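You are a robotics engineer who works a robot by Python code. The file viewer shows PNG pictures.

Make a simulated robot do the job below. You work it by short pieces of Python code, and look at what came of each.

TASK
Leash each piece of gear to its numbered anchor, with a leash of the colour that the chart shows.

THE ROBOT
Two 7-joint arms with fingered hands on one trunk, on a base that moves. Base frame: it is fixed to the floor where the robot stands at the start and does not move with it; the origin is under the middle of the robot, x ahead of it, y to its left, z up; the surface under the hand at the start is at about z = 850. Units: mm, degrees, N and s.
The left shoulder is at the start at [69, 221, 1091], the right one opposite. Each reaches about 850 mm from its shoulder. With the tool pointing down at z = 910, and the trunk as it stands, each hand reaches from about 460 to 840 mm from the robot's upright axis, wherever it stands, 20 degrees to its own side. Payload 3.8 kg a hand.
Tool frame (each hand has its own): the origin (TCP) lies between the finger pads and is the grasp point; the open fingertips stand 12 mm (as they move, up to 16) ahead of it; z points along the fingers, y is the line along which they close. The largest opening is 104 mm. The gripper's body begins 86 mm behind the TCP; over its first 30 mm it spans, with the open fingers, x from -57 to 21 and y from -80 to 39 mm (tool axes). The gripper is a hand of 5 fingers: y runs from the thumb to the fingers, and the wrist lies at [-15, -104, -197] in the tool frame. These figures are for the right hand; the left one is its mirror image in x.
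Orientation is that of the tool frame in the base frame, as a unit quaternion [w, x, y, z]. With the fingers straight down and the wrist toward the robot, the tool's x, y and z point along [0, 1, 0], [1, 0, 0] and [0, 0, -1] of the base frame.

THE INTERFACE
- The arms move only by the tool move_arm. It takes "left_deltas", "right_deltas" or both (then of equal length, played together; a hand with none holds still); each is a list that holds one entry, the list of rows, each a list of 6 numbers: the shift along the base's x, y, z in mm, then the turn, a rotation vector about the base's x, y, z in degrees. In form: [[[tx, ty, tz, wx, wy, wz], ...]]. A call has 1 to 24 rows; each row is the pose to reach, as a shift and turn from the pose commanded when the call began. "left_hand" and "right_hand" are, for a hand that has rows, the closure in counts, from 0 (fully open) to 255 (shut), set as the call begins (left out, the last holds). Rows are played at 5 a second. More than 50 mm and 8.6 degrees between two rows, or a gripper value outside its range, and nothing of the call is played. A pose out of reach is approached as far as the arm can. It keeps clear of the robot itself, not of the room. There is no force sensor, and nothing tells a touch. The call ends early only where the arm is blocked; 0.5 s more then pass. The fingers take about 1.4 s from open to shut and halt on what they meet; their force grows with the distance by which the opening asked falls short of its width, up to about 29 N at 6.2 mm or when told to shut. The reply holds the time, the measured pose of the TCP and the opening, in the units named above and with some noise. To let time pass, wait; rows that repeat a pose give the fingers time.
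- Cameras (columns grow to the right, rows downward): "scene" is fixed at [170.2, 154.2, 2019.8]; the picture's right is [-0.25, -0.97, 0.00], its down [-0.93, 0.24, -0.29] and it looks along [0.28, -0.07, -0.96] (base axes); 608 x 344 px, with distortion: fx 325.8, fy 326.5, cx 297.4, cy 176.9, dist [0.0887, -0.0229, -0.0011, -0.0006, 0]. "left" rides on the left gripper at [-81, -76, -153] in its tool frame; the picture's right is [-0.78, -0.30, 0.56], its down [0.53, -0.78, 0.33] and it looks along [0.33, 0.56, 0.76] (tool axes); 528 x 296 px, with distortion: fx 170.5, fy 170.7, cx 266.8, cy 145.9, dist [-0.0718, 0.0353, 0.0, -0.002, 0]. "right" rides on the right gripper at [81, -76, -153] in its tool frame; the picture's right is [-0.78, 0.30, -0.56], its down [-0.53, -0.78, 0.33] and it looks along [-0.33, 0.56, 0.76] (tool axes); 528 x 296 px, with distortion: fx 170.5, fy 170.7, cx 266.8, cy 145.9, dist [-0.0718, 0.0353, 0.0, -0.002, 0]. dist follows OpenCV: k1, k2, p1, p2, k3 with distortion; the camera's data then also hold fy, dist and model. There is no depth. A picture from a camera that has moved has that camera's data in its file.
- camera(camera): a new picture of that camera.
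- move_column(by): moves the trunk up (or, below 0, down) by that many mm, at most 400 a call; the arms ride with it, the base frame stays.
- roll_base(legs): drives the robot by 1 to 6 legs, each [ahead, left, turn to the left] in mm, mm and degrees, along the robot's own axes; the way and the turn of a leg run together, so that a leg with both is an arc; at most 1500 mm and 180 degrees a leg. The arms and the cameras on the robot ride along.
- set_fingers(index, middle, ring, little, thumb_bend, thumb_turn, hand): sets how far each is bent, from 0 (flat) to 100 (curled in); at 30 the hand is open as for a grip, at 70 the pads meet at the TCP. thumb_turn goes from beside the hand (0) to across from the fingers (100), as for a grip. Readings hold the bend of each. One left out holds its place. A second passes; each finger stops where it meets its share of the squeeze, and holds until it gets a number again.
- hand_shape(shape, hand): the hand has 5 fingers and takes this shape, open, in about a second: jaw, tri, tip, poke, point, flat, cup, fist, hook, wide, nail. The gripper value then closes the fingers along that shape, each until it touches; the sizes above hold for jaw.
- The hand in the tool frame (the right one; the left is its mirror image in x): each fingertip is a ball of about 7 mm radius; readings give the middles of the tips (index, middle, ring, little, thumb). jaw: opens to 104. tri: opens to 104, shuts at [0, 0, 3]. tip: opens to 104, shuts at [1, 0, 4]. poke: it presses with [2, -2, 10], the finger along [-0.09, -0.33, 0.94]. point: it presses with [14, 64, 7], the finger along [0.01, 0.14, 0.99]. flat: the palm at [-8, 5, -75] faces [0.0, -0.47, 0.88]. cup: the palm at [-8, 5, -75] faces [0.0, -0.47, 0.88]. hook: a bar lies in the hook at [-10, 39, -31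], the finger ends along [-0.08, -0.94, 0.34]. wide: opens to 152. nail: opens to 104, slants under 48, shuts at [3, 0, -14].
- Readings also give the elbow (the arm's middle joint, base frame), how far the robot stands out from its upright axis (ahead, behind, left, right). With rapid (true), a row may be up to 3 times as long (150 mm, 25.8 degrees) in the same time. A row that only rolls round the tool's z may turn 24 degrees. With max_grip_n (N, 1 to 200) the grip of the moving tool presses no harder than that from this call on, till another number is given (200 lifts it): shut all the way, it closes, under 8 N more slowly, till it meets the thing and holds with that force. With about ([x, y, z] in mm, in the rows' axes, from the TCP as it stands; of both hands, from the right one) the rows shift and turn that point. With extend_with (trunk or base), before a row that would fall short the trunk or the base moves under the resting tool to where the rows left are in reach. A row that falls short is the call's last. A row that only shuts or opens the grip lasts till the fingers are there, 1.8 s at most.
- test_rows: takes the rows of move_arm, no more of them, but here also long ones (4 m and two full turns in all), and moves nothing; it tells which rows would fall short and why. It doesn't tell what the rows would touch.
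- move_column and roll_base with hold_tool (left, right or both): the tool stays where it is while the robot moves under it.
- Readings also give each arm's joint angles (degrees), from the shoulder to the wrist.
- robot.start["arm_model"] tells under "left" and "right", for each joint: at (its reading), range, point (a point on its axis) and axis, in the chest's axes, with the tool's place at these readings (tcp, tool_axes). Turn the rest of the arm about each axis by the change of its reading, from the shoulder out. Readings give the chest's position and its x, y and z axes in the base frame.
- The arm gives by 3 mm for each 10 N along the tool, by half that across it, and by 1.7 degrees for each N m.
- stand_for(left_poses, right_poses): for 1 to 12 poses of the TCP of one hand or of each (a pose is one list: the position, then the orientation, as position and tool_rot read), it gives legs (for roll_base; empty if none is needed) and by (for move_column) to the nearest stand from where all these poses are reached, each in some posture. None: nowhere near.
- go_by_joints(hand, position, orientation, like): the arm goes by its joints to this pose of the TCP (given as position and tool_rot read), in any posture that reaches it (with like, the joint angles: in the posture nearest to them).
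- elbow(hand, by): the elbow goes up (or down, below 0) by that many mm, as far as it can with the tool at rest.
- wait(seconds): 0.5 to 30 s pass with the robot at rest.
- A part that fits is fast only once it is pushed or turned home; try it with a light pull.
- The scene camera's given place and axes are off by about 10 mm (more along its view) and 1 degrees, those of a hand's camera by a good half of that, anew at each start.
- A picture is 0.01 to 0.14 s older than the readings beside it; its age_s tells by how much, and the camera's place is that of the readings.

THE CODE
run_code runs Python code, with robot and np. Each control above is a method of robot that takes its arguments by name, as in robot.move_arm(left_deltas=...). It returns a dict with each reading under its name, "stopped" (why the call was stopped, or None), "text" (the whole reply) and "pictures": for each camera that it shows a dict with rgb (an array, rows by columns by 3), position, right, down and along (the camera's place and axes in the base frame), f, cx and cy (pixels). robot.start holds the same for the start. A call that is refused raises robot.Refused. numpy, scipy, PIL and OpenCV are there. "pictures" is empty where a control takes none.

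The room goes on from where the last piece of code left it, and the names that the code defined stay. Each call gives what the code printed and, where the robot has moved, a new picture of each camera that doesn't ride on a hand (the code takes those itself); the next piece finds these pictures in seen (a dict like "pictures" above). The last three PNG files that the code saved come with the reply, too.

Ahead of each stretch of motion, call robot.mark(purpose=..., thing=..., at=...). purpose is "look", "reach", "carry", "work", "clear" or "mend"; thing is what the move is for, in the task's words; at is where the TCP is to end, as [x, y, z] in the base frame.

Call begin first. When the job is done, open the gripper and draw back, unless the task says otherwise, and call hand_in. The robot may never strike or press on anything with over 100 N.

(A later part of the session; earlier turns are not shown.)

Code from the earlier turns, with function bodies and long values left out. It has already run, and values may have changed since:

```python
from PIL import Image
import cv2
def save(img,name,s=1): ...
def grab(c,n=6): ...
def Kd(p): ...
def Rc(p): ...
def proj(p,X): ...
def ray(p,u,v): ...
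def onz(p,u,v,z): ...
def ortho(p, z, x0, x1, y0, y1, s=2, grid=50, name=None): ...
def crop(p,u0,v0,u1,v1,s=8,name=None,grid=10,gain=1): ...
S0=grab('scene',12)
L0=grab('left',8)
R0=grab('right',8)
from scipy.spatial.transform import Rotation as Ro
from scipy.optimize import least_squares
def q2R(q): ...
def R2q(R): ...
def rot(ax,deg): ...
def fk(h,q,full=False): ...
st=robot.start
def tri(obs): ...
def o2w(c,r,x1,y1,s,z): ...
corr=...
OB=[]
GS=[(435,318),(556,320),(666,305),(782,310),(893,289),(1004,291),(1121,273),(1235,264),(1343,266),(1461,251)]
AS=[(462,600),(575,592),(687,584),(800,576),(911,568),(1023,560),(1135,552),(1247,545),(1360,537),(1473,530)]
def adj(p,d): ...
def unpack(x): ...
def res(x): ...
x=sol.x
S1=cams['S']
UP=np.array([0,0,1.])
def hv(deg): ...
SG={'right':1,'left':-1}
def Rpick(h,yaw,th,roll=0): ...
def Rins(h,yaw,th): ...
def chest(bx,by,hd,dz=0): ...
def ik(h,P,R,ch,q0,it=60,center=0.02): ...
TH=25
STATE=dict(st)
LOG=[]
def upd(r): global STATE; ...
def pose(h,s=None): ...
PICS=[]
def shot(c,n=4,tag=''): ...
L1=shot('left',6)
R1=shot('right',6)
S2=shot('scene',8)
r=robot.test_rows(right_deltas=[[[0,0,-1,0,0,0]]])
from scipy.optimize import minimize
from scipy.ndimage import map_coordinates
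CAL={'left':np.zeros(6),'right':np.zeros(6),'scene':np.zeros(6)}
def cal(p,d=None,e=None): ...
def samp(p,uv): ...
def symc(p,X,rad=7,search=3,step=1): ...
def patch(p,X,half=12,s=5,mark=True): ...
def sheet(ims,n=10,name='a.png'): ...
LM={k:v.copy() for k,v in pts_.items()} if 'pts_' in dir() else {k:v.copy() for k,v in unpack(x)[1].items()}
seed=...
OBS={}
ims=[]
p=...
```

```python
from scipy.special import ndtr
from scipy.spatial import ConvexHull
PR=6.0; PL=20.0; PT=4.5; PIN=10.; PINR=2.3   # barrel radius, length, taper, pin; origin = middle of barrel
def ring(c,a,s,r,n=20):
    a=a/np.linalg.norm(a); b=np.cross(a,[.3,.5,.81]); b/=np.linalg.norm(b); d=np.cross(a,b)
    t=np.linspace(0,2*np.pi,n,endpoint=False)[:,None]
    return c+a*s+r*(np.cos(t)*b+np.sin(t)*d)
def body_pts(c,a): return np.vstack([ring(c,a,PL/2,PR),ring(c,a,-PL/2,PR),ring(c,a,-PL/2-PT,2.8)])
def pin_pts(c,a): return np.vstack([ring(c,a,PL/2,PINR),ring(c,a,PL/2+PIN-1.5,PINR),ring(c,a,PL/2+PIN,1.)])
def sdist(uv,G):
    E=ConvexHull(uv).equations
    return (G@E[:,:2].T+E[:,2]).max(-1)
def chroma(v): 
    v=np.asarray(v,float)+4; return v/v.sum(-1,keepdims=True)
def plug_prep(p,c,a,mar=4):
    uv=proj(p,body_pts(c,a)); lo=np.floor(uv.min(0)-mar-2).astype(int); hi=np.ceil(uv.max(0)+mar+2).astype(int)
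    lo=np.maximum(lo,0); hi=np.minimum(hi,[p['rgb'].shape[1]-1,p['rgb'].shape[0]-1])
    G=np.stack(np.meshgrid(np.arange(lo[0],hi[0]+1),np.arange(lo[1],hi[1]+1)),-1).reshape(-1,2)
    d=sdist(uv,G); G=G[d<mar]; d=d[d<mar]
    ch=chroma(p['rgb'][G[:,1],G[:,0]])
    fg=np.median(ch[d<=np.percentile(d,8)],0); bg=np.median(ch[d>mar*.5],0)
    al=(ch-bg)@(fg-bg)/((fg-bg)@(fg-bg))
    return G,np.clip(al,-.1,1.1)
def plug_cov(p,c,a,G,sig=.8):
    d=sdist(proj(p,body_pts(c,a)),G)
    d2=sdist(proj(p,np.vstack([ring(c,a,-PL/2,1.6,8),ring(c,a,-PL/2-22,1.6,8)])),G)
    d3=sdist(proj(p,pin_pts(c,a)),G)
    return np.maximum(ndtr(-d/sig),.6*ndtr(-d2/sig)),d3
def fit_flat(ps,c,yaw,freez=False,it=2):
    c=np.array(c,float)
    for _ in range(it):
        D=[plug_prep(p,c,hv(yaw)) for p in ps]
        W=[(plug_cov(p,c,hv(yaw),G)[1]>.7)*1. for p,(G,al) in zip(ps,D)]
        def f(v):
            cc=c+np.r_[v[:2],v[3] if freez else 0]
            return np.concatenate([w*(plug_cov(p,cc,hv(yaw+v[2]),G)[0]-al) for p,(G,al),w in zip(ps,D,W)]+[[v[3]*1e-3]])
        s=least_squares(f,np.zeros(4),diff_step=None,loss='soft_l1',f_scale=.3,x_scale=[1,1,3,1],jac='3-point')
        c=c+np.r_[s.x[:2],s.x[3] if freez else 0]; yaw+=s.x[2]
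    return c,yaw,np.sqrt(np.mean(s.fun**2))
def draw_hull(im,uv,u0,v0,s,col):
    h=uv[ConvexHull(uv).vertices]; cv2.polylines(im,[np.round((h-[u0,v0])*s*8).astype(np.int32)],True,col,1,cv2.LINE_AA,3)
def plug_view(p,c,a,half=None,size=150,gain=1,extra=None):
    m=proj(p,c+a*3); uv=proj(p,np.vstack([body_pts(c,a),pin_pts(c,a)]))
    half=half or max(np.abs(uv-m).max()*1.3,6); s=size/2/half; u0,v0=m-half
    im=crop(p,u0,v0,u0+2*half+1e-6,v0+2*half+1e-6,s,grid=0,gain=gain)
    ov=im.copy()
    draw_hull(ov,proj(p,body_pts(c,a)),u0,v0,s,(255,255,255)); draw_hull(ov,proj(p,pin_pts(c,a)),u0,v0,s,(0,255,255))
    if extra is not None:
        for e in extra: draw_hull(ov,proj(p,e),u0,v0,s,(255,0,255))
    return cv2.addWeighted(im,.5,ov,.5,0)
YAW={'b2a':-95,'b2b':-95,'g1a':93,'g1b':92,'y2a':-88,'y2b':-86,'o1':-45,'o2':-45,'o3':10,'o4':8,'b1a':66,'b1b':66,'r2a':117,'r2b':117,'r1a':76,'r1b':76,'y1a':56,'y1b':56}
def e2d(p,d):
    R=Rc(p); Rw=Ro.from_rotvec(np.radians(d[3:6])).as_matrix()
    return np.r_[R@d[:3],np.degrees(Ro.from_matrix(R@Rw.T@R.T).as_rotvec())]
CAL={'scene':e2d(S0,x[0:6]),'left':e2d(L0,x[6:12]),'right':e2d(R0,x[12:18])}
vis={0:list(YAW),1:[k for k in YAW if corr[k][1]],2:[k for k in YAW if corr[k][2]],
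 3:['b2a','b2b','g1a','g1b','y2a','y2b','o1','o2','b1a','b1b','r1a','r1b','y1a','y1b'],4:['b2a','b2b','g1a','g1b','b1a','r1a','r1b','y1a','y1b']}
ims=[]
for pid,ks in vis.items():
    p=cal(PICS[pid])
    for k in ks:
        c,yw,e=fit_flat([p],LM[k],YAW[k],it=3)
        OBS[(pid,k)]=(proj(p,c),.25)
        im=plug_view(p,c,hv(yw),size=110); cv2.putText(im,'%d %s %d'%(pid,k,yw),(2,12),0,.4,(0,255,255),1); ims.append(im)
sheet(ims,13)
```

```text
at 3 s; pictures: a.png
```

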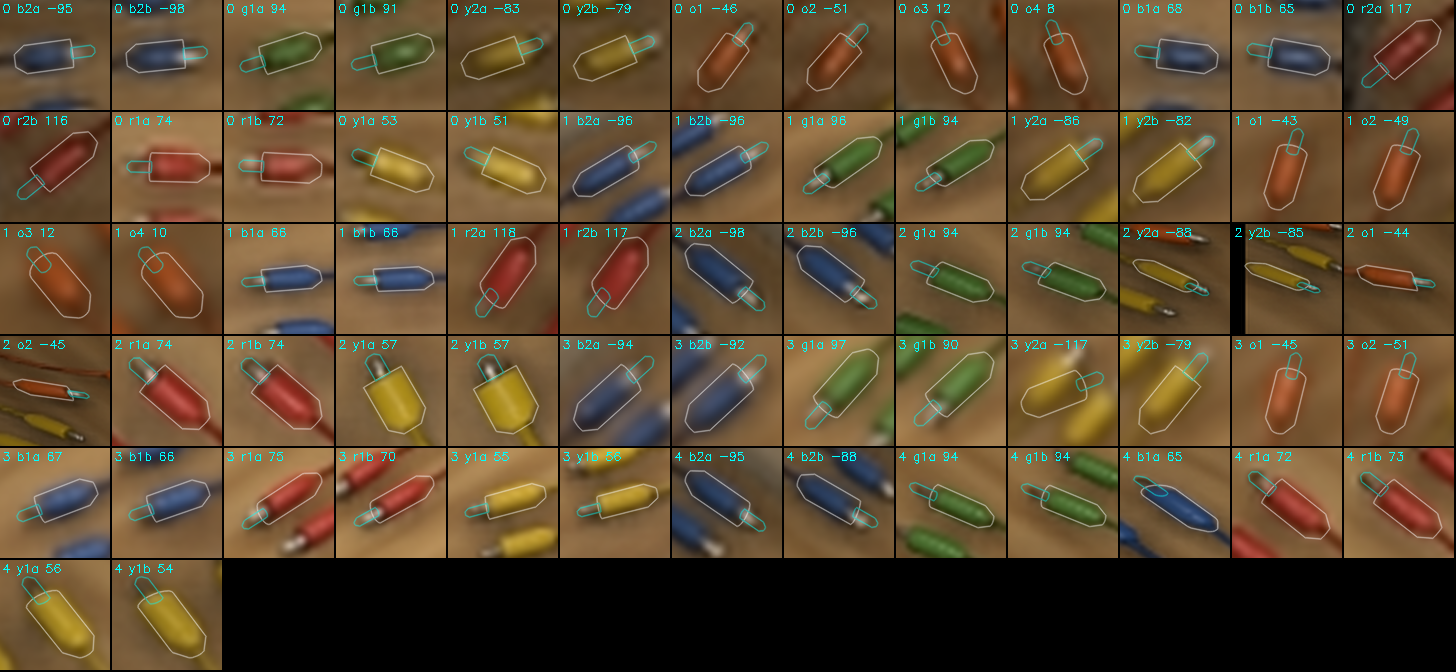

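```python
del OBS[(3,'y2a')]
FLAT=set(YAW)   # landmarks that are plugs lying on the bench
ZP=856.4; EP={}
def BA(verbose=True,sp=.3,sr=.06,line=True):
    global ZP,RACK
    pids=sorted({a for a,b in OBS}); hp=[i for i in pids if PICS[i]['cam']!='scene']
    ks=sorted({b for a,b in OBS}); 
    by={i:[k for (a,k) in OBS if a==i] for i in pids}
    UV={i:np.array([OBS[(i,k)][0] for k in by[i]]) for i in pids}; SI={i:np.array([OBS[(i,k)][1] for k in by[i]])[:,None] for i in pids}
    ki={k:j for j,k in enumerate(ks)}; IX={i:[ki[k] for k in by[i]] for i in pids}
    n0=18+1+6; n1=n0+3*len(ks)
    g=np.array([LM['G%d'%i] for i in range(1,11)]); a=np.array([LM['A%d'%i] for i in range(1,11)])
    x0=np.r_[CAL['scene'],CAL['left'],CAL['right'],ZP,g[0,:2],10.2,48.5,112,a[:,2].mean(),np.concatenate([LM[k] for k in ks]),np.concatenate([EP.get(i,np.zeros(6)) for i in hp])]
    gi=[ki['G%d'%i] for i in range(1,11)]; ai=[ki['A%d'%i] for i in range(1,11)]; fi=[ki[k] for k in ks if k in FLAT]
    def parts(x):
        D={'scene':x[0:6],'left':x[6:12],'right':x[12:18]}; X=x[n0:n1].reshape(-1,3); E=dict(zip(hp,x[n1:].reshape(-1,6)))
        return D,X,E
    def obsres(x):
        D,X,E=parts(x)
        return {i:(proj(cal(PICS[i],D[PICS[i]['cam']],E.get(i)),X[IX[i]])-UV[i]) for i in pids}
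    def f(x):
        D,X,E=parts(x); o=obsres(x)
        r=np.concatenate([(o[i]/SI[i]).ravel() for i in pids]); r=np.sign(r)*np.sqrt(2*4*(np.sqrt(1+r*r/4)-1))
        gx,gy,ang,pitch,sep,za=x[19:25]; d=hv(-90-ang)[:2]; fw=hv(-ang)[:2]
        gl=np.array([gx,gy])+np.arange(10)[:,None]*pitch*d
        pr=[x[0:3]/10,x[3:6]/1,x[6:9]/4,x[9:12]/.6,x[12:15]/4,x[15:18]/.6,(x[n1:].reshape(-1,6)/np.r_[[sp]*3,[sr]*3]).ravel(),(X[fi,2]-x[18])/.3,
            ((X[gi,:2]-gl)/(.1 if line else 3)).ravel(),((X[ai,:2]-(gl-fw*sep))/(.1 if line else 3)).ravel(),(X[ai,2]-za)/.05]
        return np.concatenate([r]+pr)
    s=least_squares(f,x0,x_scale='jac',max_nfev=30); D,X,E=parts(s.x)
    CAL.update({k:v.copy() for k,v in D.items()}); EP.update(E); ZP=s.x[18]; RACK=s.x[19:25]
    for k in ks: LM[k]=X[ki[k]].copy()
    cov=np.linalg.pinv(s.jac.T@s.jac); sd=np.sqrt(np.diag(cov))
    if verbose:
        for j,k in enumerate(CAL): print(k,D[k],'sd',sd[[6*['scene','left','right'].index(k)+m for m in range(6)]].round(2))
        print('ZP',round(ZP,2),sd[18].round(2),'rack',RACK,sd[19:25].round(2))
        o=obsres(s.x); print('rms',{i:round(float(np.sqrt((o[i]**2).mean())),2) for i in pids})
        print('bad',[(i,k,o[i][j].round(1).tolist()) for i in pids for j,k in enumerate(by[i]) if np.linalg.norm(o[i][j]/SI[i][j])>4.5])
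        print('Gz',[round(LM['G%d'%i][2],1) for i in range(1,11)])
        print('EP max',np.abs(np.array(list(E.values()))).max(0))
BA(line=False)
print(np.array([LM['G%d'%i] for i in range(1,11)]).round(1));print(np.array([LM['A%d'%i] for i in range(1,11)]).round(1))
BA()
```

```text
scene [ 0.405 -0.489 10.073 -0.14   0.909  0.278] sd [4.4  4.11 3.72 0.2  0.21 0.19]
left [ 1.66   3.148 -6.415  0.315  0.088  0.315] sd [2.6  2.47 2.59 0.15 0.16 0.18]
right [ 0.256 -2.769  3.224  0.042  0.387 -0.394] sd [2.97 2.96 2.94 0.16 0.19 0.17]
ZP 859.51 3.28 rack [439.011 285.344  10.051  47.937 109.941 882.958] [2.72 2.76 0.32 0.3  1.41 3.34]
rms {0: 0.19, 1: 0.09, 2: 0.16, 3: 0.14, 4: 0.1}
bad []
Gz [np.float64(939.3), np.float64(919.9), np.float64(933.8), np.float64(910.3), np.float64(936.6), np.float64(915.8), np.float64(928.8), np.float64(938.9), np.float64(923.0), np.float64(931.4)]
EP max [0.138 0.043 0.109 0.019 0.034 0.041]
[[ 438.9  285.2  939.3]
 [ 430.4  238.   919.9]
 [ 422.1  191.1  933.8]
 [ 413.7  144.   910.3]
 [ 405.8   96.5  936.6]
 [ 397.1   49.7  915.8]
 [ 388.7    2.2  928.8]
 [ 380.4  -45.1  938.9]
 [ 372.1  -92.2  923. ]
 [ 364.5 -139.9  931.4]]
[[ 331.2  304.7  883. ]
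 [ 322.5  257.4  883. ]
 [ 314.1  209.9  883. ]
 [ 305.9  162.5  883. ]
 [ 297.4  115.7  883. ]
 [ 289.1   68.4  883. ]
 [ 280.6   21.3  883. ]
 [ 271.8  -25.6  883. ]
 [ 263.5  -73.   883. ]
 [ 255.1 -120.2  883. ]]
scene [ 1.727 -0.06   9.834 -0.173  0.982  0.329] sd [3.89 3.8  3.62 0.17 0.18 0.18]
left [ 1.722  2.592 -6.731  0.39   0.143  0.325] sd [2.55 2.43 2.57 0.14 0.13 0.17]
right [-0.468 -2.637  3.153 -0.039  0.301 -0.396] sd [2.92 2.93 2.92 0.15 0.15 0.16]
ZP 859.33 3.24 rack [438.862 285.265  10.004  47.892 109.839 883.972] [2.34 2.33 0.19 0.17 0.4  3.17]
rms {0: 0.2, 1: 0.09, 2: 0.17, 3: 0.14, 4: 0.1}
bad []
Gz [np.float64(939.5), np.float64(919.8), np.float64(933.7), np.float64(910.1), np.float64(937.7), np.float64(916.1), np.float64(929.0), np.float64(939.4), np.float64(923.4), np.float64(936.1)]
EP max [0.163 0.075 0.191 0.026 0.038 0.043]
at 3 s; pictures: none, as the robot has not moved
```

```python
from scipy.spatial.transform import Slerp
MR={'right':np.array([[-0.7766,0.2962,-0.5561],[-0.5346,-0.7768,0.3327],[-0.3335,0.5557,0.7617]])}
U,_,Vt=np.linalg.svd(MR['right']); MR['right']=U@Vt
MR['left']=MR['right']*np.array([[1,-1,-1],[-1,1,1],[-1,1,1]])
MP={'right':np.array([81,-76,-153.]),'left':np.array([-81,-76,-153.])}
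def tool_from(p):
    h=p['cam']; U,_,Vt=np.linalg.svd(Rc(p)); R=(U@Vt).T@MR[h]; return np.array(p['position'])-R@MP[h],R
def now(h):
    p=robot.camera(camera=h)['pictures'][h]; p=dict(p); p['cam']=h; return tool_from(p)
def curch(s=None):
    s=s or STATE; return np.array(s['chest position']),np.array(s['chest axes']).T
FW=hv(-10); RT=hv(-100)
def rk(P): # rack coordinates: ahead of gear row, right of G1
    d=np.asarray(P)[...,:2]-RACK[:2]; return d@FW[:2],d@RT[:2]
def wk(f,r,z): return np.r_[RACK[:2]+f*FW[:2]+r*RT[:2],z]
def handmodel(h,w=20):
    S=[]
    def cap(a,b,ra,rb,n=4):
        for t in np.linspace(0,1,n): S.append(np.r_[np.array(a)*(1-t)+np.array(b)*t,ra*(1-t)+rb*t])
    cap((0,w/2+7,4),(2,w/2+22,-12),7,8);cap((2,w/2+22,-12),(5,w/2+28,-35),8,9);cap((5,w/2+28,-35),(10,22,-72),9,12)
    cap((0,-w/2-7,3),(0,-w/2-22,-14),7,9);cap((0,-w/2-22,-14),(0,-42,-48),9,13);cap((0,-42,-48),(0,-48,-90),13,22)
    for xx,zz in((-10,-21),(-27,-24),(-43,-34)):
        cap((xx,20,zz),(xx,0,zz-12),9,8,3);cap((xx,20,zz),(xx,30,-70),9,10,3)
    for xx in(-40,-18,4): cap((xx,20,-80),(xx,-58,-115),17,20)
    cap((-15,-60,-135),(-15,-104,-197),42,48,3); cap((-15,-104,-197),(-15,-104,-197),58,58,1)
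    cap((20,-80,-165),(81,-76,-153),10,10);S.append(np.r_[81,-76,-153,24])
    S=np.array(S); S[:,0]*=SG[h]; return S
GR=[13,9,15,13,12,12,11,14,12,9]
OBST=[]  # extra cylinders (x,y,r,ztop)
def cyl(Pw,c,r,zt):
    dr=np.linalg.norm(Pw[:,:2]-c[:2],axis=1)-r; dz=Pw[:,2]-zt
    return np.where((dr>0)&(dz>0),np.hypot(dr,dz),np.maximum(dr,dz))
def box(f,r,z,f0,f1,r0,r1,zt,zb=0):
    d=np.stack([np.maximum(f0-f,f-f1),np.maximum(r0-r,r-r1),np.maximum(zb-z,z-zt)],-1)
    return np.linalg.norm(np.maximum(d,0),axis=-1)+np.minimum(d.max(-1),0)
DONE=set()
def clear(h,P,R,w=20,arm=None,skip=2):
    S=handmodel(h,w)[skip:]; S=np.delete(S,[12-skip,13-skip][:skip],0); Pw=S[:,:3]@R.T+P; rad=S[:,3]
    if arm is not None:
        e,wr=arm[3],arm[5]; t=np.linspace(0,1,7)[:,None]
        Pw=np.vstack([Pw,e*(1-t)+wr*t]); rad=np.r_[rad,65,48,40,35,30,30,45]
    f,r=rk(Pw); z=Pw[:,2]; zt=ZP-6
    D={'table':box(f,r,z,-160,420,-300,2000,zt,zt-40),'wall':WALLF-f,'side':r-WALLR,'rail':box(f,r,z,-123,-97,-30,462,RACK[5]),'shelf':box(f,r,z,-24,24,-28,460,zt+25),
       'gearbox':box(f,r,z,-25,85,520,710,zt+60),'plate':box(f,r,z,250,360,440,625,zt+45)}
    for i in range(10):
        g=LM['G%d'%(i+1)]; D['G%d'%(i+1)]=cyl(Pw,g,GR[i],g[2])
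    for k in DONE: D['plug'+k]=cyl(Pw,LM[k],6,LM[k][2]+32)
    for j,(ox,oy,orr,oz) in enumerate(OBST): D['ob%d'%j]=cyl(Pw,np.array([ox,oy]),orr,oz)
    out=sorted(((float((d-rad).min()),k,int((d-rad).argmin())) for k,d in D.items()))
    return [(round(a,1),k,j) for a,k,j in out[:3]]
S1=cal(S0)
for nm,(u,v) in {'corner':(515,342),'wall r':(1400,272),'front left':(497,785),'front r':(1550,716),'gbox bl':(1175,523),'gbox fl':(1190,612),'gbox fr':(1350,600),'plate fl':(1090,424),'plate fr':(1238,413),'plate bl':(1080,345)}.items():
    X=onz(S1,(u+.5)/3-.5,(v+.5)/3-.5,ZP-6); print(nm,X.round(0),np.round(rk(X)))
for (u,v) in [(940,401),(1030,377),(840,480),(914,524),(525*1.2,391*1.2)]:
    X=onz(S1,(u+.5)/3-.5,(v+.5)/3-.5,ZP+3); print(X.round(0),np.round(rk(X))); OBST.append((X[0],X[1],18 if len(OBST)<4 else 32,ZP+25))
for k in YAW: print(k,LM[k].round(1),np.round(rk(LM[k])))
print(now('right'),pose('right'))
```

```text
corner [884. 501. 853.] [ 401. -290.]
wall r [ 697. -636.  853.] [414. 862.]
front left [334. 592. 853.] [-157. -284.]
front r [ 127. -579.  853.] [-157.  905.]
gbox bl [ 443. -253.  853.] [ 98. 529.]
gbox fl [ 333. -234.  853.] [-14. 530.]
gbox fr [ 303. -419.  853.] [-11. 717.]
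plate fl [ 594. -191.  853.] [235. 442.]
plate fr [ 562. -374.  853.] [236. 628.]
plate bl [ 703. -210.  853.] [346. 442.]
[668. -13. 862.] [277. 254.]
[ 671. -133.  862.] [302. 372.]
[595. 134. 862.] [180. 122.]
[517.  59. 862.] [116. 210.]
[672. 385. 862.] [ 212. -139.]
b2a [768.   18.7 859.4] [370. 205.]
b2b [740.9  22.2 859.4] [343. 207.]
g1a [614.5  47.5 859.5] [214. 204.]
g1b [587.1  45.1 859.4] [188. 211.]
y2a [660.7 217.3 859.2] [230.  28.]
y2b [632.9 212.8 859.1] [204.  38.]
o1 [742.9 228.3 859.4] [309.   3.]
o2 [690.4 241.8 859.3] [255.  -1.]
o3 [750.7 334.6 859.3] [ 299. -103.]
o4 [759.3 307.7 859.3] [312. -78.]
b1a [508.9 142.5 859.4] [ 94. 128.]
b1b [483.3 152.9 859.3] [ 67. 123.]
r2a [426.9 441.  859.4] [ -39. -151.]
r2b [402.3 428.1 859.4] [ -61. -134.]
r1a [ 580.3 -123.6  859.2] [210. 378.]
r1b [ 553.8 -116.7  859.4] [183. 376.]
y1a [484.7 -32.5 859.3] [100. 305.]
y1b [461.2 -17.8 859.4] [ 75. 295.]
(array([ 374.891, -205.794, 1119.023]), array([[ 0.173,  0.985,  0.001],
       [ 0.985, -0.173, -0.002],
       [-0.001,  0.001, -1.   ]])) (array([ 375.3, -205.6, 1117.4]), array([[ 0.173,  0.985, -0.002],
       [ 0.985, -0.173, -0.001],
       [-0.002, -0.001, -1.   ]]))
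at 3 s; pictures: none, as the robot has not moved
```

```python
WALLF=400; WALLR=-284
Rp=Rpick('right',73.5,TH); Pp=LM['r1b']+[0,0,110]
ch=curch(); qR=np.array(STATE['right_joint angles'])
q1,e,pts=ik('right',Pp,Rp,ch,[80,15,-59,63,47,-57,54]); print(q1.round(0),e)
for t in np.linspace(0,1,9):
    P_,T,pts,_=fk('right',qR*(1-t)+q1*t,True); Pw=ch[1]@P_+ch[0]
    print(Pw.round(0),clear('right',Pw,ch[1]@T,104,pts@ch[1].T+ch[0])[0])
q2,e,pts=ik('right',LM['r1b'],Rp,ch,q1); print(q2.round(0),e,clear('right',LM['r1b']-Rp[:,2]*2,Rp,20,pts))
robot.mark(purpose='reach',thing='red leash',at=LM['r1b'].round(0).tolist())
try:
    r=upd(robot.go_by_joints(hand='right',position=Pp.tolist(),orientation=R2q(Rp),like=q1.tolist())); print(r['text'])
    p=shot('right',6); pl=shot('left',6); save(p['rgb'],'a.png',3); print(tool_from(p),Pp,Rp)
except robot.Refused as e: print(e)
```

```text
[ 94.  12. -61.  50.  59. -62.  49.] 0.0006565785656642993
[ 376. -204. 1118.] (193.9, 'G10', 10)
[ 391.  -81. 1138.] (191.6, 'G10', 32)
[ 400.   -3. 1216.] (207.3, 'table', 59)
[ 436.    1. 1305.] (198.5, 'table', 59)
[ 505.  -56. 1346.] (189.8, 'table', 59)
[ 579. -128. 1304.] (181.1, 'table', 59)
[ 622. -170. 1195.] (119.6, 'wall', 0)
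[ 612. -163. 1068.] (94.1, 'wall', 1)
[ 554. -117.  969.] (87.3, 'plate', 0)
[ 85.  13. -64.  49.  55. -52.  49.] 0.0005534621936872743 [(6.8, 'table', 0), (35.8, 'plate', 37), (58.4, 'ob1', 5)]
time: 7.4
left_position: [381.9, 241.6, 1119.0]
left_tool_rot: [0.0, 0.766, 0.643, 0.0]
left_grip_width: 103.8
left_shape: jaw
left_bend: [30.0, 30.0, 30.0, 30.0, 30.0, 97.0]
left_fingertips: [[-6.2, 58.0, 2.7], [11.1, 59.6, 3.9], [28.0, 59.3, -0.1], [42.4, 57.3, -19.0], [-0.1, -58.9, 2.0]]
left_joint angles: [81.7, 47.2, -20.2, 103.9, 57.8, -115.1, 26.5]
left_elbow: [153.7, 415.1, 1045.7]
right_position: [553.4, -117.1, 969.3]
right_tool_rot: [-0.13, 0.782, 0.584, 0.174]
right_grip_width: 103.9
right_shape: tip
right_bend: [30.0, 93.0, 95.0, 96.0, 30.0, 97.0]
right_fingertips: [[0.3, 57.4, 2.3], [-8.8, -2.9, -47.2], [-24.9, -8.4, -55.2], [-36.8, -7.0, -60.7], [0.3, -60.2, 1.6]]
right_joint angles: [93.3, 11.5, -58.8, 49.8, 56.6, -63.0, 47.9]
right_elbow: [117.4, -278.2, 1063.2]
trunk travel left (down, up): [-175.0, 281.0]
robot x, y, heading: [-190.7, 39.6, -9.9]
stands out: [826.0, 361.0, 507.0, 334.0]
chest position: [-158.9, 32.5, 1099.1]
chest axes: [[0.9638, -0.1697, -0.2055], [0.1734, 0.9849, -0.0001], [0.2024, -0.0355, 0.9787]]
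(array([ 552.192, -117.212,  969.573]), array([[ 0.259,  0.958,  0.119],
       [ 0.868, -0.285,  0.406],
       [ 0.423, -0.002, -0.906]])) [ 553.78  -116.718  969.367] [[ 0.257  0.959  0.12 ]
 [ 0.869 -0.284  0.405]
 [ 0.423 -0.    -0.906]]
at 7 s; pictures: scene, a.png
```

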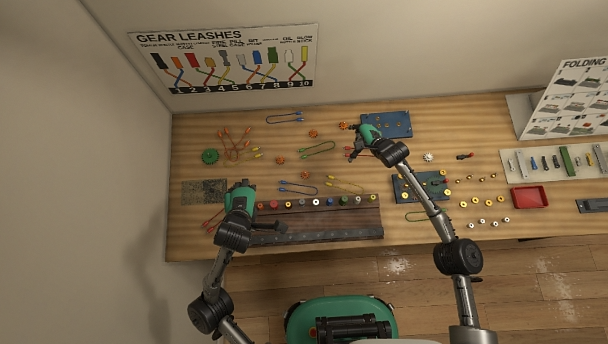

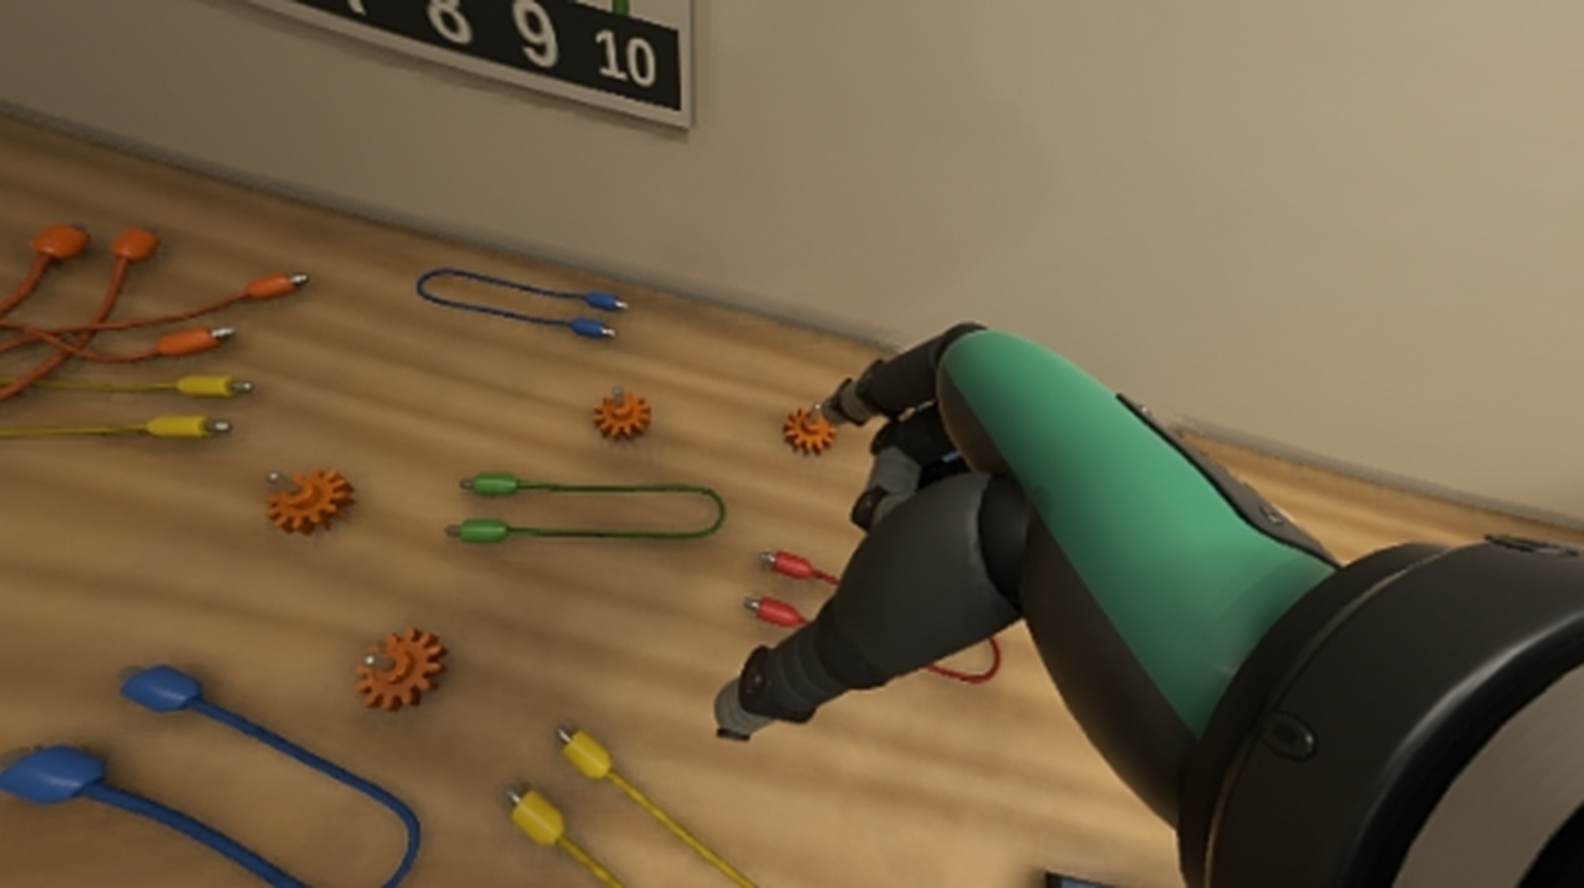

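```python
print(L1['position'],pl['position'],L1['along'],pl['along'])
def add_plugs(pid,ks,sig=.25):
    p=cal(PICS[pid]); ims=[]
    for k in ks:
        c,yw,e=fit_flat([p],LM[k],YAW[k],it=3); OBS[(pid,k)]=(proj(p,c),sig)
        im=plug_view(p,c,hv(yw),size=130); cv2.putText(im,'%d %s %d'%(pid,k,yw),(2,12),0,.4,(0,255,255),1); ims.append(im)
    return ims
ims=add_plugs(p['id'],['b2a','b2b','g1a','g1b','y2a','y2b','o1','o2','o3','o4','b1a','r1a','r1b','y1a','y1b'])
sheet(ims,8)
BA(sp=.6,sr=.1)
print(LM['r1b'],LM['r1a'])
```

```text
[ 294.8  172.7 1271.4] [ 294.8  172.9 1271.5] [ 0.605  0.232 -0.762] [ 0.605  0.232 -0.762]
scene [ 4.548  2.683 10.858 -0.225  0.94   0.086] sd [3.77 3.7  3.43 0.17 0.18 0.18]
left [ 5.531  2.901 -6.694  0.242  0.076  0.136] sd [1.72 2.08 2.32 0.15 0.14 0.17]
right [-0.145  1.426  4.691  0.108  0.2   -0.515] sd [1.95 1.89 2.76 0.14 0.13 0.17]
ZP 856.67 2.76 rack [437.77  282.393  10.248  47.928 109.916 881.428] [2.36 1.67 0.18 0.19 0.46 2.73]
rms {0: 0.21, 1: 0.12, 2: 0.17, 3: 0.15, 4: 0.13, 6: 0.18}
bad []
Gz [np.float64(937.0), np.float64(917.3), np.float64(931.2), np.float64(907.5), np.float64(935.2), np.float64(913.6), np.float64(926.5), np.float64(936.9), np.float64(920.9), np.float64(933.6)]
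EP max [0.177 0.337 0.469 0.029 0.034 0.084]
[ 551.325 -120.479  856.69 ] [ 577.92  -127.613  856.513]
at 7 s; pictures: a.png
```

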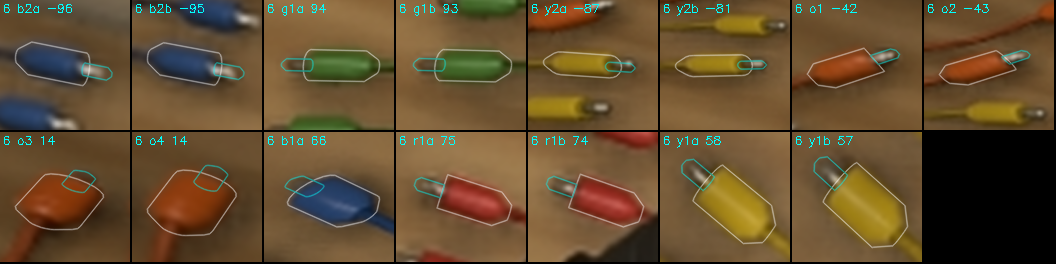

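```python
SPH=np.random.RandomState(0).randn(300,3); SPH/=np.linalg.norm(SPH,axis=1)[:,None]
def tipview(p,j,half=14,size=300,gain=1.6,rad=7):
    h=p['cam']; P_,R_=tool_from(p); t=np.array(p['state'][h+'_fingertips'][j]); W=P_+R_@t; q=cal(p)
    m=proj(q,W); u0,v0=m-half; s=size/2/half
    im=crop(p,u0,v0,u0+2*half+1e-6,v0+2*half+1e-6,s,grid=0,gain=gain); draw_hull(im,proj(q,W+rad*SPH),u0,v0,s,(0,255,255)); return im
sheet([tipview(PICS[i],j) for j in (4,0) for i in (1,3,2,4,6)],5)
```

```text
at 7 s; pictures: a.png
```

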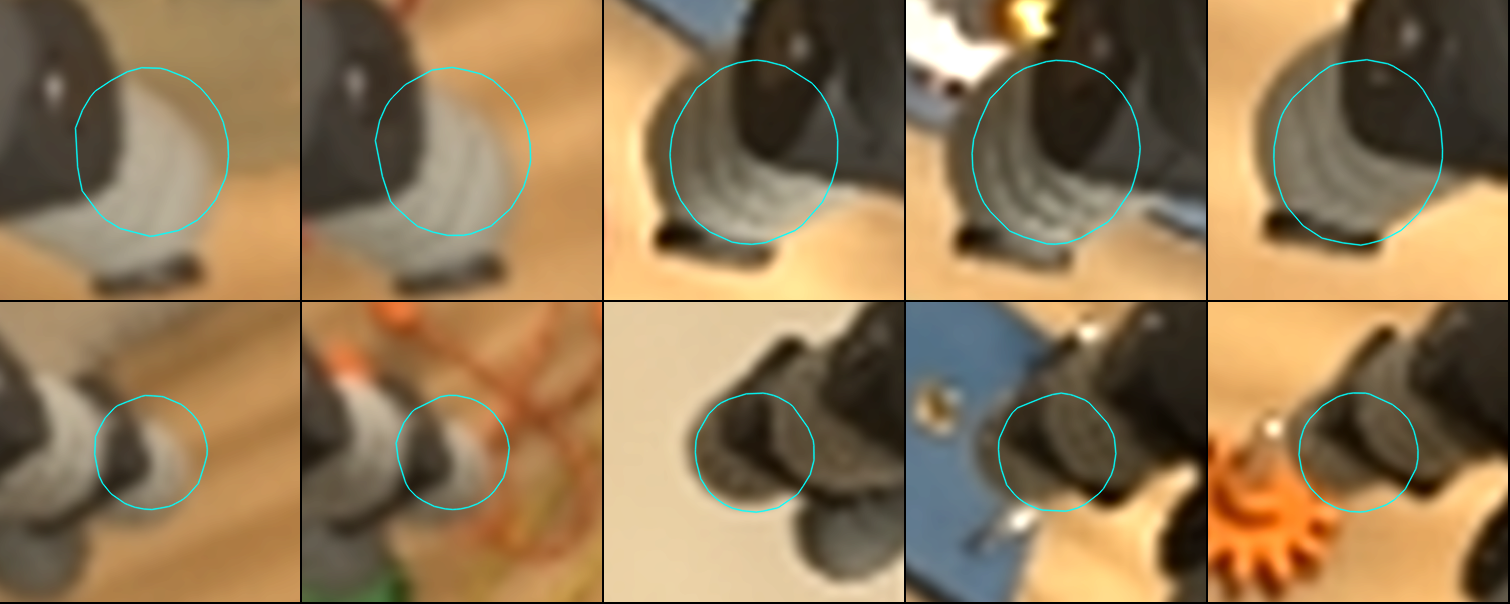

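```python
def toolcam(h,d=None):
    p=dict(PICS[1 if h=='left' else 2]); p['position']=MP[h]; p['right'],p['down'],p['along']=MR[h]; return cal(p,d)
TOBS=[]
for h,t,tn,duv in [('right',(-0.2,-58.8,2.3),(0,-59.3,2),(-1.9,-.3)),('right',(6.8,58.1,3.3),(6.3,58.3,3),(-1.3,-.5)),('left',(-0.1,-58.9,2.0),(0,-59.3,2),(-1.9,2.0)),('left',(-6.2,58,2.7),(-6.3,58.3,3),(-2.1,1.6))]:
    TOBS.append((h,np.array(tn,float),proj(toolcam(h),np.array(t))+duv,.6))
import inspect
def BA(verbose=True,sp=.3,sr=.06,line=True):
    global ZP,RACK
    from scipy.sparse import lil_matrix
    pids=sorted({a for a,b in OBS}); hp=[i for i in pids if PICS[i]['cam']!='scene']
    ks=sorted({b for a,b in OBS}); 
    by={i:[k for (a,k) in OBS if a==i] for i in pids}
    UV={i:np.array([OBS[(i,k)][0] for k in by[i]]) for i in pids}; SI={i:np.array([OBS[(i,k)][1] for k in by[i]])[:,None] for i in pids}
    ki={k:j for j,k in enumerate(ks)}; IX={i:[ki[k] for k in by[i]] for i in pids}
    n0=18+1+6; n1=n0+3*len(ks)
    x0=np.r_[CAL['scene'],CAL['left'],CAL['right'],ZP,RACK,np.concatenate([LM[k] for k in ks]),np.concatenate([EP.get(i,np.zeros(6)) for i in hp])]
    gi=[ki['G%d'%i] for i in range(1,11)]; ai=[ki['A%d'%i] for i in range(1,11)]; fi=[ki[k] for k in ks if k in FLAT]
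    def parts(x):
        D={'scene':x[0:6],'left':x[6:12],'right':x[12:18]}; X=x[n0:n1].reshape(-1,3); E=dict(zip(hp,x[n1:].reshape(-1,6)))
        return D,X,E
    cache={}
    def camof(i,d,e):
        key=(i,d.tobytes(),None if e is None else e.tobytes())
        if key not in cache: cache[key]=cal(PICS[i],d,e)
        return cache[key]
    def obsres(x):
        D,X,E=parts(x)
        return {i:(proj(camof(i,D[PICS[i]['cam']],E.get(i)),X[IX[i]])-UV[i]) for i in pids}
    def f(x):
        D,X,E=parts(x); o=obsres(x)
        r=np.concatenate([(o[i]/SI[i]).ravel() for i in pids]); r=np.sign(r)*np.sqrt(2*4*(np.sqrt(1+r*r/4)-1))
        gx,gy,ang,pitch,sep,za=x[19:25]; d=hv(-90-ang)[:2]; fw=hv(-ang)[:2]
        gl=np.array([gx,gy])+np.arange(10)[:,None]*pitch*d
        pr=[x[0:3]/10,x[3:6]/1,x[6:9]/4,x[9:12]/.6,x[12:15]/4,x[15:18]/.6,(x[n1:].reshape(-1,6)/np.r_[[sp]*3,[sr]*3]).ravel(),(X[fi,2]-x[18])/.3,
            ((X[gi,:2]-gl)/(.1 if line else 3)).ravel(),((X[ai,:2]-(gl-fw*sep))/(.1 if line else 3)).ravel(),(X[ai,2]-za)/.05]
        tc={h:toolcam(h,D[h]) for h in SG}
        pr+=[(proj(tc[h],t)-uv)/s for h,t,uv,s in TOBS]
        if ZOBS: pr.append([(x[18]-z)/s for z,s in ZOBS])
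        return np.concatenate([r]+pr)
    s=least_squares(f,x0,x_scale='jac',max_nfev=12,ftol=1e-5); D,X,E=parts(s.x)
    CAL.update({k:v.copy() for k,v in D.items()}); EP.update(E); ZP=s.x[18]; RACK=s.x[19:25]
    for k in ks: LM[k]=X[ki[k]].copy()
    cov=np.linalg.pinv(s.jac.T@s.jac); sd=np.sqrt(np.diag(cov))
    if verbose:
        for j,k in enumerate(CAL): print(k,D[k],'sd',sd[[6*['scene','left','right'].index(k)+m for m in range(6)]].round(2))
        print('ZP',round(ZP,2),sd[18].round(2),'rack',RACK,sd[19:25].round(2))
        o=obsres(s.x); print('rms',{i:round(float(np.sqrt((o[i]**2).mean())),2) for i in pids})
        print('bad',[(i,k,o[i][j].round(1).tolist()) for i in pids for j,k in enumerate(by[i]) if np.linalg.norm(o[i][j]/SI[i][j])>4.5])
        print('Gz',[round(float(LM['G%d'%i][2]),1) for i in range(1,11)])
        print('EP max',np.abs(np.array(list(E.values()))).max(0),'tips',[(proj(toolcam(h),t)-uv).round(1).tolist() for h,t,uv,s in TOBS])
ZOBS=[]
BA()
print(LM['r1b'],LM['r1a'])
```

```text
scene [ 6.872  1.21  11.335 -0.171  0.941  0.053] sd [3.3  2.9  1.58 0.15 0.16 0.09]
left [ 7.515  1.099 -7.212  0.279  0.06   0.067] sd [0.57 0.62 0.8  0.11 0.1  0.09]
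right [ 1.54   2.255  5.567  0.156  0.186 -0.528] sd [0.49 0.52 0.87 0.09 0.1  0.09]
ZP 856.32 1.26 rack [437.792 280.06   10.28   47.925 109.938 881.265] [0.62 0.61 0.08 0.1  0.23 1.3 ]
rms {0: 0.22, 1: 0.12, 2: 0.17, 3: 0.15, 4: 0.12, 6: 0.17}
bad []
Gz [936.9, 917.1, 931.0, 907.4, 935.0, 913.4, 926.4, 936.7, 920.5, 933.5]
EP max [0.157 0.173 0.145 0.026 0.031 0.061] tips [[-0.4, 0.3], [0.4, -0.3], [-0.1, -0.1], [0.7, -0.4]]
[ 551.044 -122.685  856.337] [ 577.628 -129.843  856.161]
at 7 s; pictures: none, as the robot has not moved
```

```python
def path_rows(P0,R0_,wps,step=40,ang=8,smooth=True,nmin=1):
    Ps=[P0]+[np.array(w[0],float) for w in wps]; Rs=[R0_]+[w[1] for w in wps]
    L=[max(np.linalg.norm(Ps[i+1]-Ps[i])/step,np.degrees(Ro.from_matrix(Rs[i+1]@Rs[i].T).magnitude())/ang,1e-3) for i in range(len(wps))]
    s=np.r_[0,np.cumsum(L)]; n=max(int(np.ceil(s[-1]-1e-6)),nmin)
    t=np.arange(1,n+1)/n*s[-1]
    Pm=np.array(Ps); P=np.stack([np.interp(t,s,Pm[:,k]) for k in range(3)],-1)
    R=Slerp(s,Ro.from_matrix(np.array(Rs)))(np.clip(t,0,s[-1])).as_matrix()
    if smooth and n>3:
        Q=np.vstack([P0,P]); Q[1:-1]=.2*Q[:-2]+.6*Q[1:-1]+.2*Q[2:]; P=Q[1:]
    return P,R
def to_rows(P0,R0_,P,R):
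    return [np.r_[P[i]-P0,np.degrees(Ro.from_matrix(R[i]@R0_.T).as_rotvec())].round(3).tolist() for i in range(len(P))]
def preview(h,P,R,w=20,q=None,ch=None,show=False):
    ch=ch or curch(); q=np.array(STATE[h+'_joint angles']) if q is None else q; worst=[];emax=0
    for i in range(len(P)):
        q,e,pts=ik(h,P[i],R[i],ch,q,it=16); c=clear(h,P[i],R[i],w,pts); worst.append((c[0],i)); emax=max(emax,e)
        if show: print(i,P[i].round(0),q.round(0),round(e,1),c[:2])
    return min(worst),round(emax,1),q.round(0)
def move(h,wps,hand=None,step=40,ang=8,dry=False,nmin=1,smooth=True,hold=0,base=None,**kw):
    P0,R0_=base or now(h); P,R=path_rows(P0,R0_,wps,step,ang,smooth,nmin)
    if dry: print(len(P),'rows',preview(h,P,R,show=dry>1)); return P,R
    rows=to_rows(P0,R0_,P,R); rows+=[rows[-1]]*hold
    assert len(rows)<=24,len(rows)
    a={h+'_deltas':[rows]}; 
    if hand is not None: a[h+'_hand']=hand
    r=upd(robot.move_arm(**a,**kw)); Pn,Rn=now(h)
    print(h,'at',Pn.round(1),'err',(Pn-P[-1]).round(1),np.degrees(Ro.from_matrix(Rn@R[-1].T).as_rotvec()).round(1),'w',r[h+'_grip_width'],'q',np.round(r[h+'_joint angles']).astype(int).tolist(),'t',r['time'])
    extra=[l for l in r['text'].split('\n') if not l.startswith(('time','left_','right_','trunk travel','robot x','stands out','chest '))]
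    if extra: print(extra)
    return r
TIP=np.array([0,0,4.5])
def grasp_pose(h,c,yaw,th=None,roll=0,dz=1.5,back=1.):
    R=Rpick(h,yaw,TH if th is None else th,roll); return c-hv(yaw)*back+UP*dz-R@TIP,R
Pg,Rg=grasp_pose('right',LM['r1b'],74)
r=move('right',[(Pg+[0,0,25],Rg)],hand=206,step=20)
print(r['right_fingertips'],r['right_bend'])
p=shot('right',6); save(p['rgb'],'a.png',3)
q=cal(p); sheet([plug_view(q,LM['r1b'],hv(74),half=30,size=600),tipview(p,4),tipview(p,0)],3,'b.png')
```

```text
right at [ 550.9 -125.7  886.3] err [ 0.6 -0.3 -0.6] [ 0.  -0.  -0.1] w 23.8 q [86, 14, -62, 51, 56, -55, 48] t 9.0
["right joints allow a turn about the tool's z of: [40.0, -50.0]"]
[[0.7, 13.5, 3.4], [-8.8, -2.9, -47.2], [-25.1, -7.1, -55.0], [-36.4, -8.2, -62.5], [1.2, -17.8, 1.4]] [65.0, 93.0, 95.0, 96.0, 60.0, 100.0]
at 9 s; pictures: scene, a.png, b.png
```

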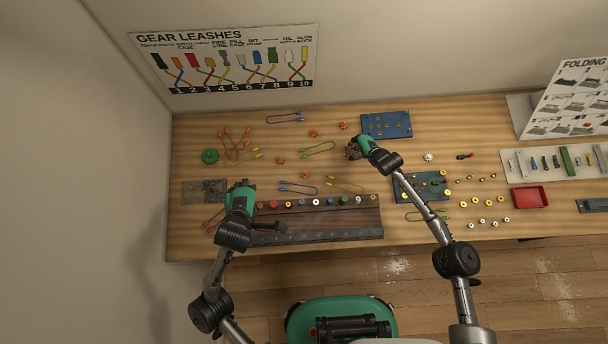

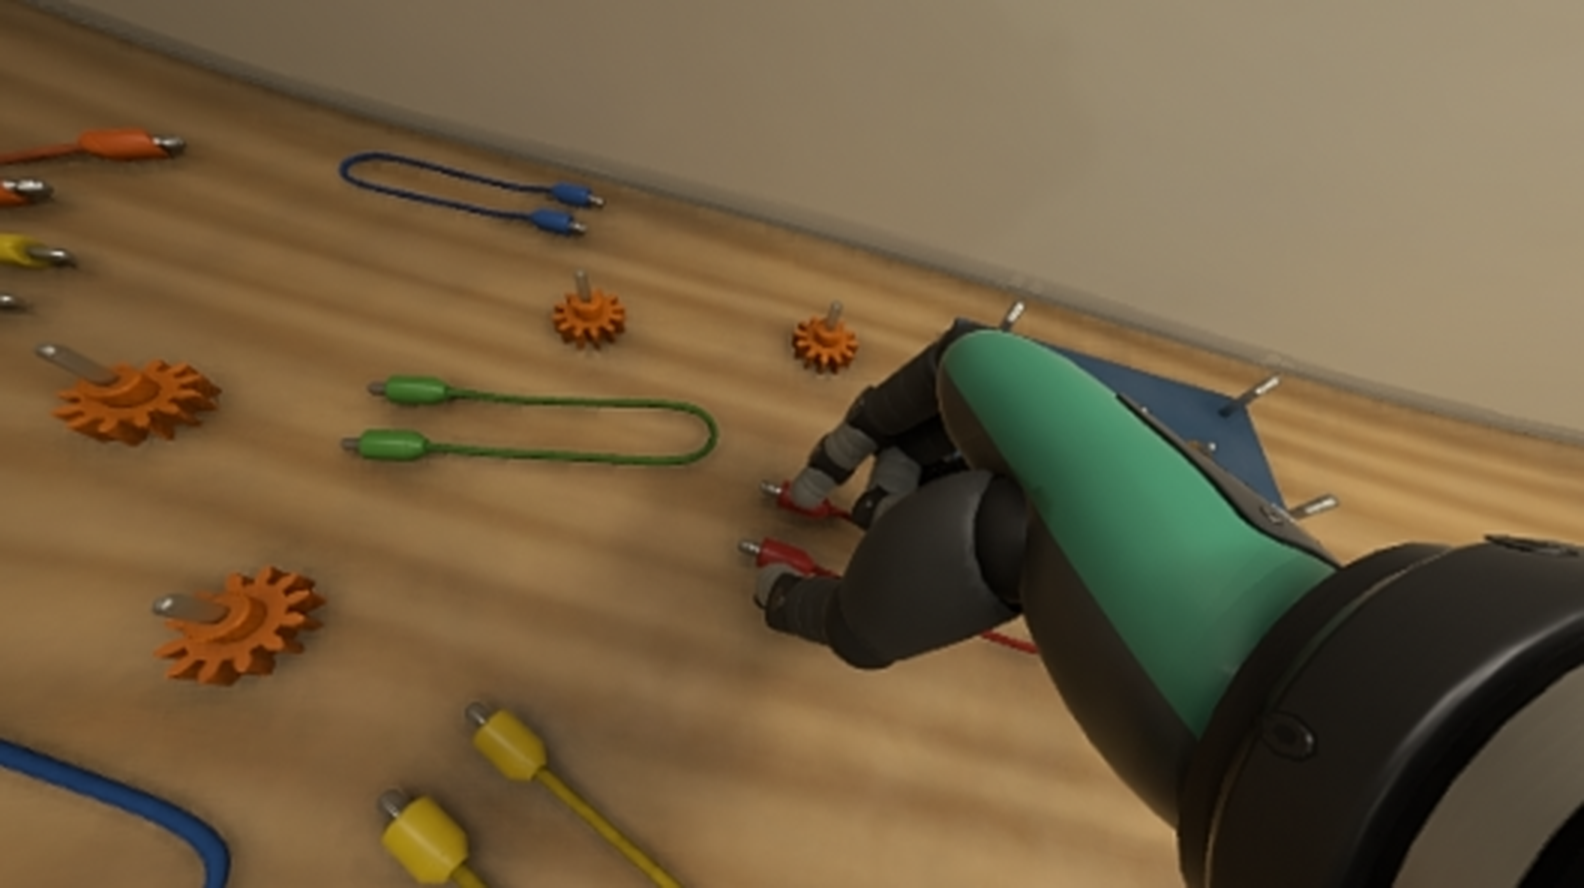

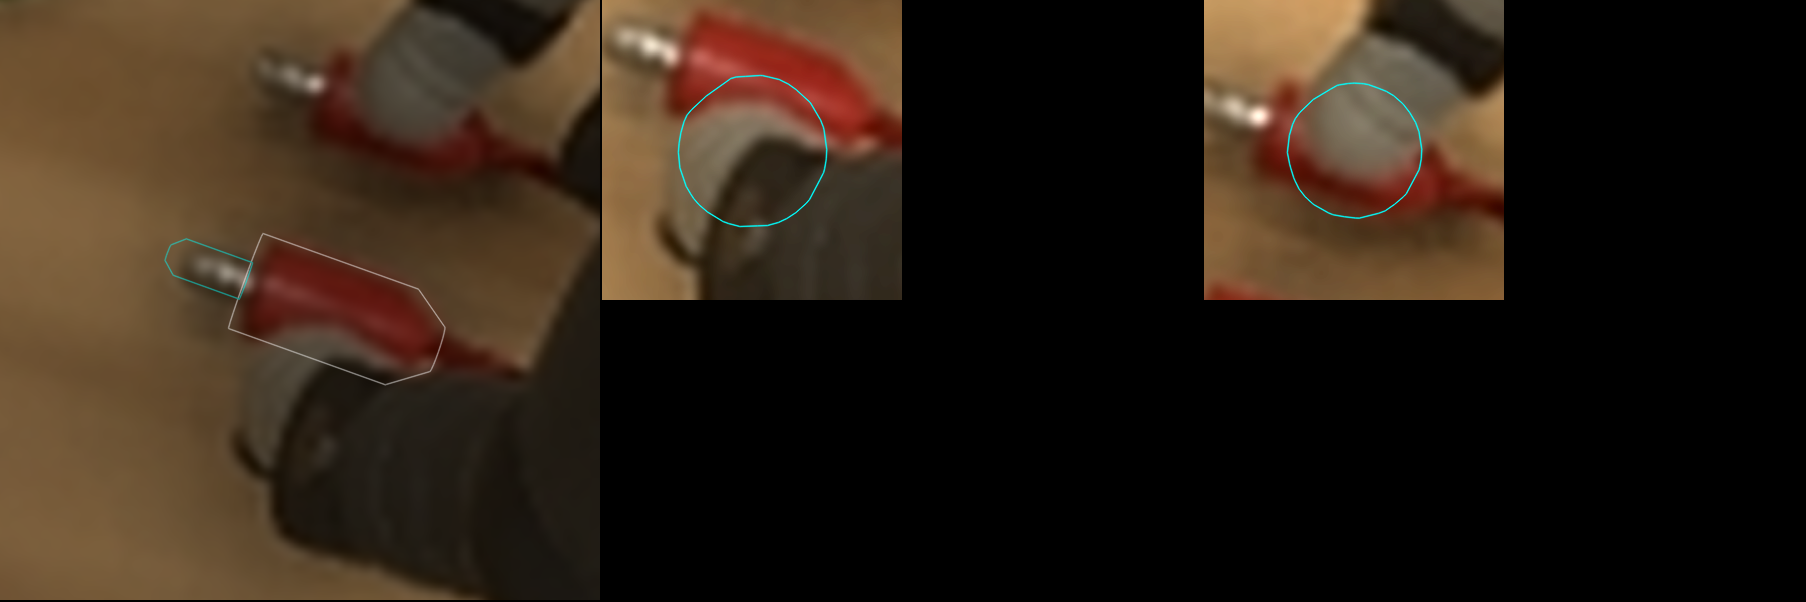

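```python
ims=add_plugs(p['id'],['b2a','b2b','g1a','g1b','o1','y1a','y1b'])
BA()
q=cal(p)
sheet([plug_view(q,LM[k],hv(yw),size=420,gain=1.3) for k,yw in (('y1a',57),('y1b',56),('g1a',94),('g1b',93),('r1b',74),('r1a',74),('o1',-43),('b2b',-95))],4)
print(LM['r1b'])
```

```text
scene [ 7.018  1.156 10.698 -0.165  0.95   0.038] sd [3.27 2.85 1.46 0.14 0.16 0.09]
left [ 7.558  1.15  -7.057  0.279  0.066  0.046] sd [0.56 0.61 0.78 0.1  0.1  0.08]
right [ 1.543  2.255  5.723  0.174  0.192 -0.52 ] sd [0.46 0.5  0.85 0.08 0.08 0.08]
ZP 855.58 1.08 rack [437.903 280.294  10.294  47.973 110.057 880.713] [0.59 0.56 0.08 0.09 0.21 1.17]
rms {0: 0.22, 1: 0.12, 2: 0.18, 3: 0.15, 4: 0.13, 6: 0.16, 8: 0.11}
bad []
Gz [936.4, 916.6, 930.5, 906.8, 934.5, 912.9, 925.8, 936.2, 920.0, 933.1]
EP max [0.198 0.179 0.161 0.026 0.059 0.058] tips [[-0.4, 0.3], [0.4, -0.4], [-0.1, -0.1], [0.7, -0.5]]
[ 551.201 -122.929  855.595]
at 9 s; pictures: a.png
```

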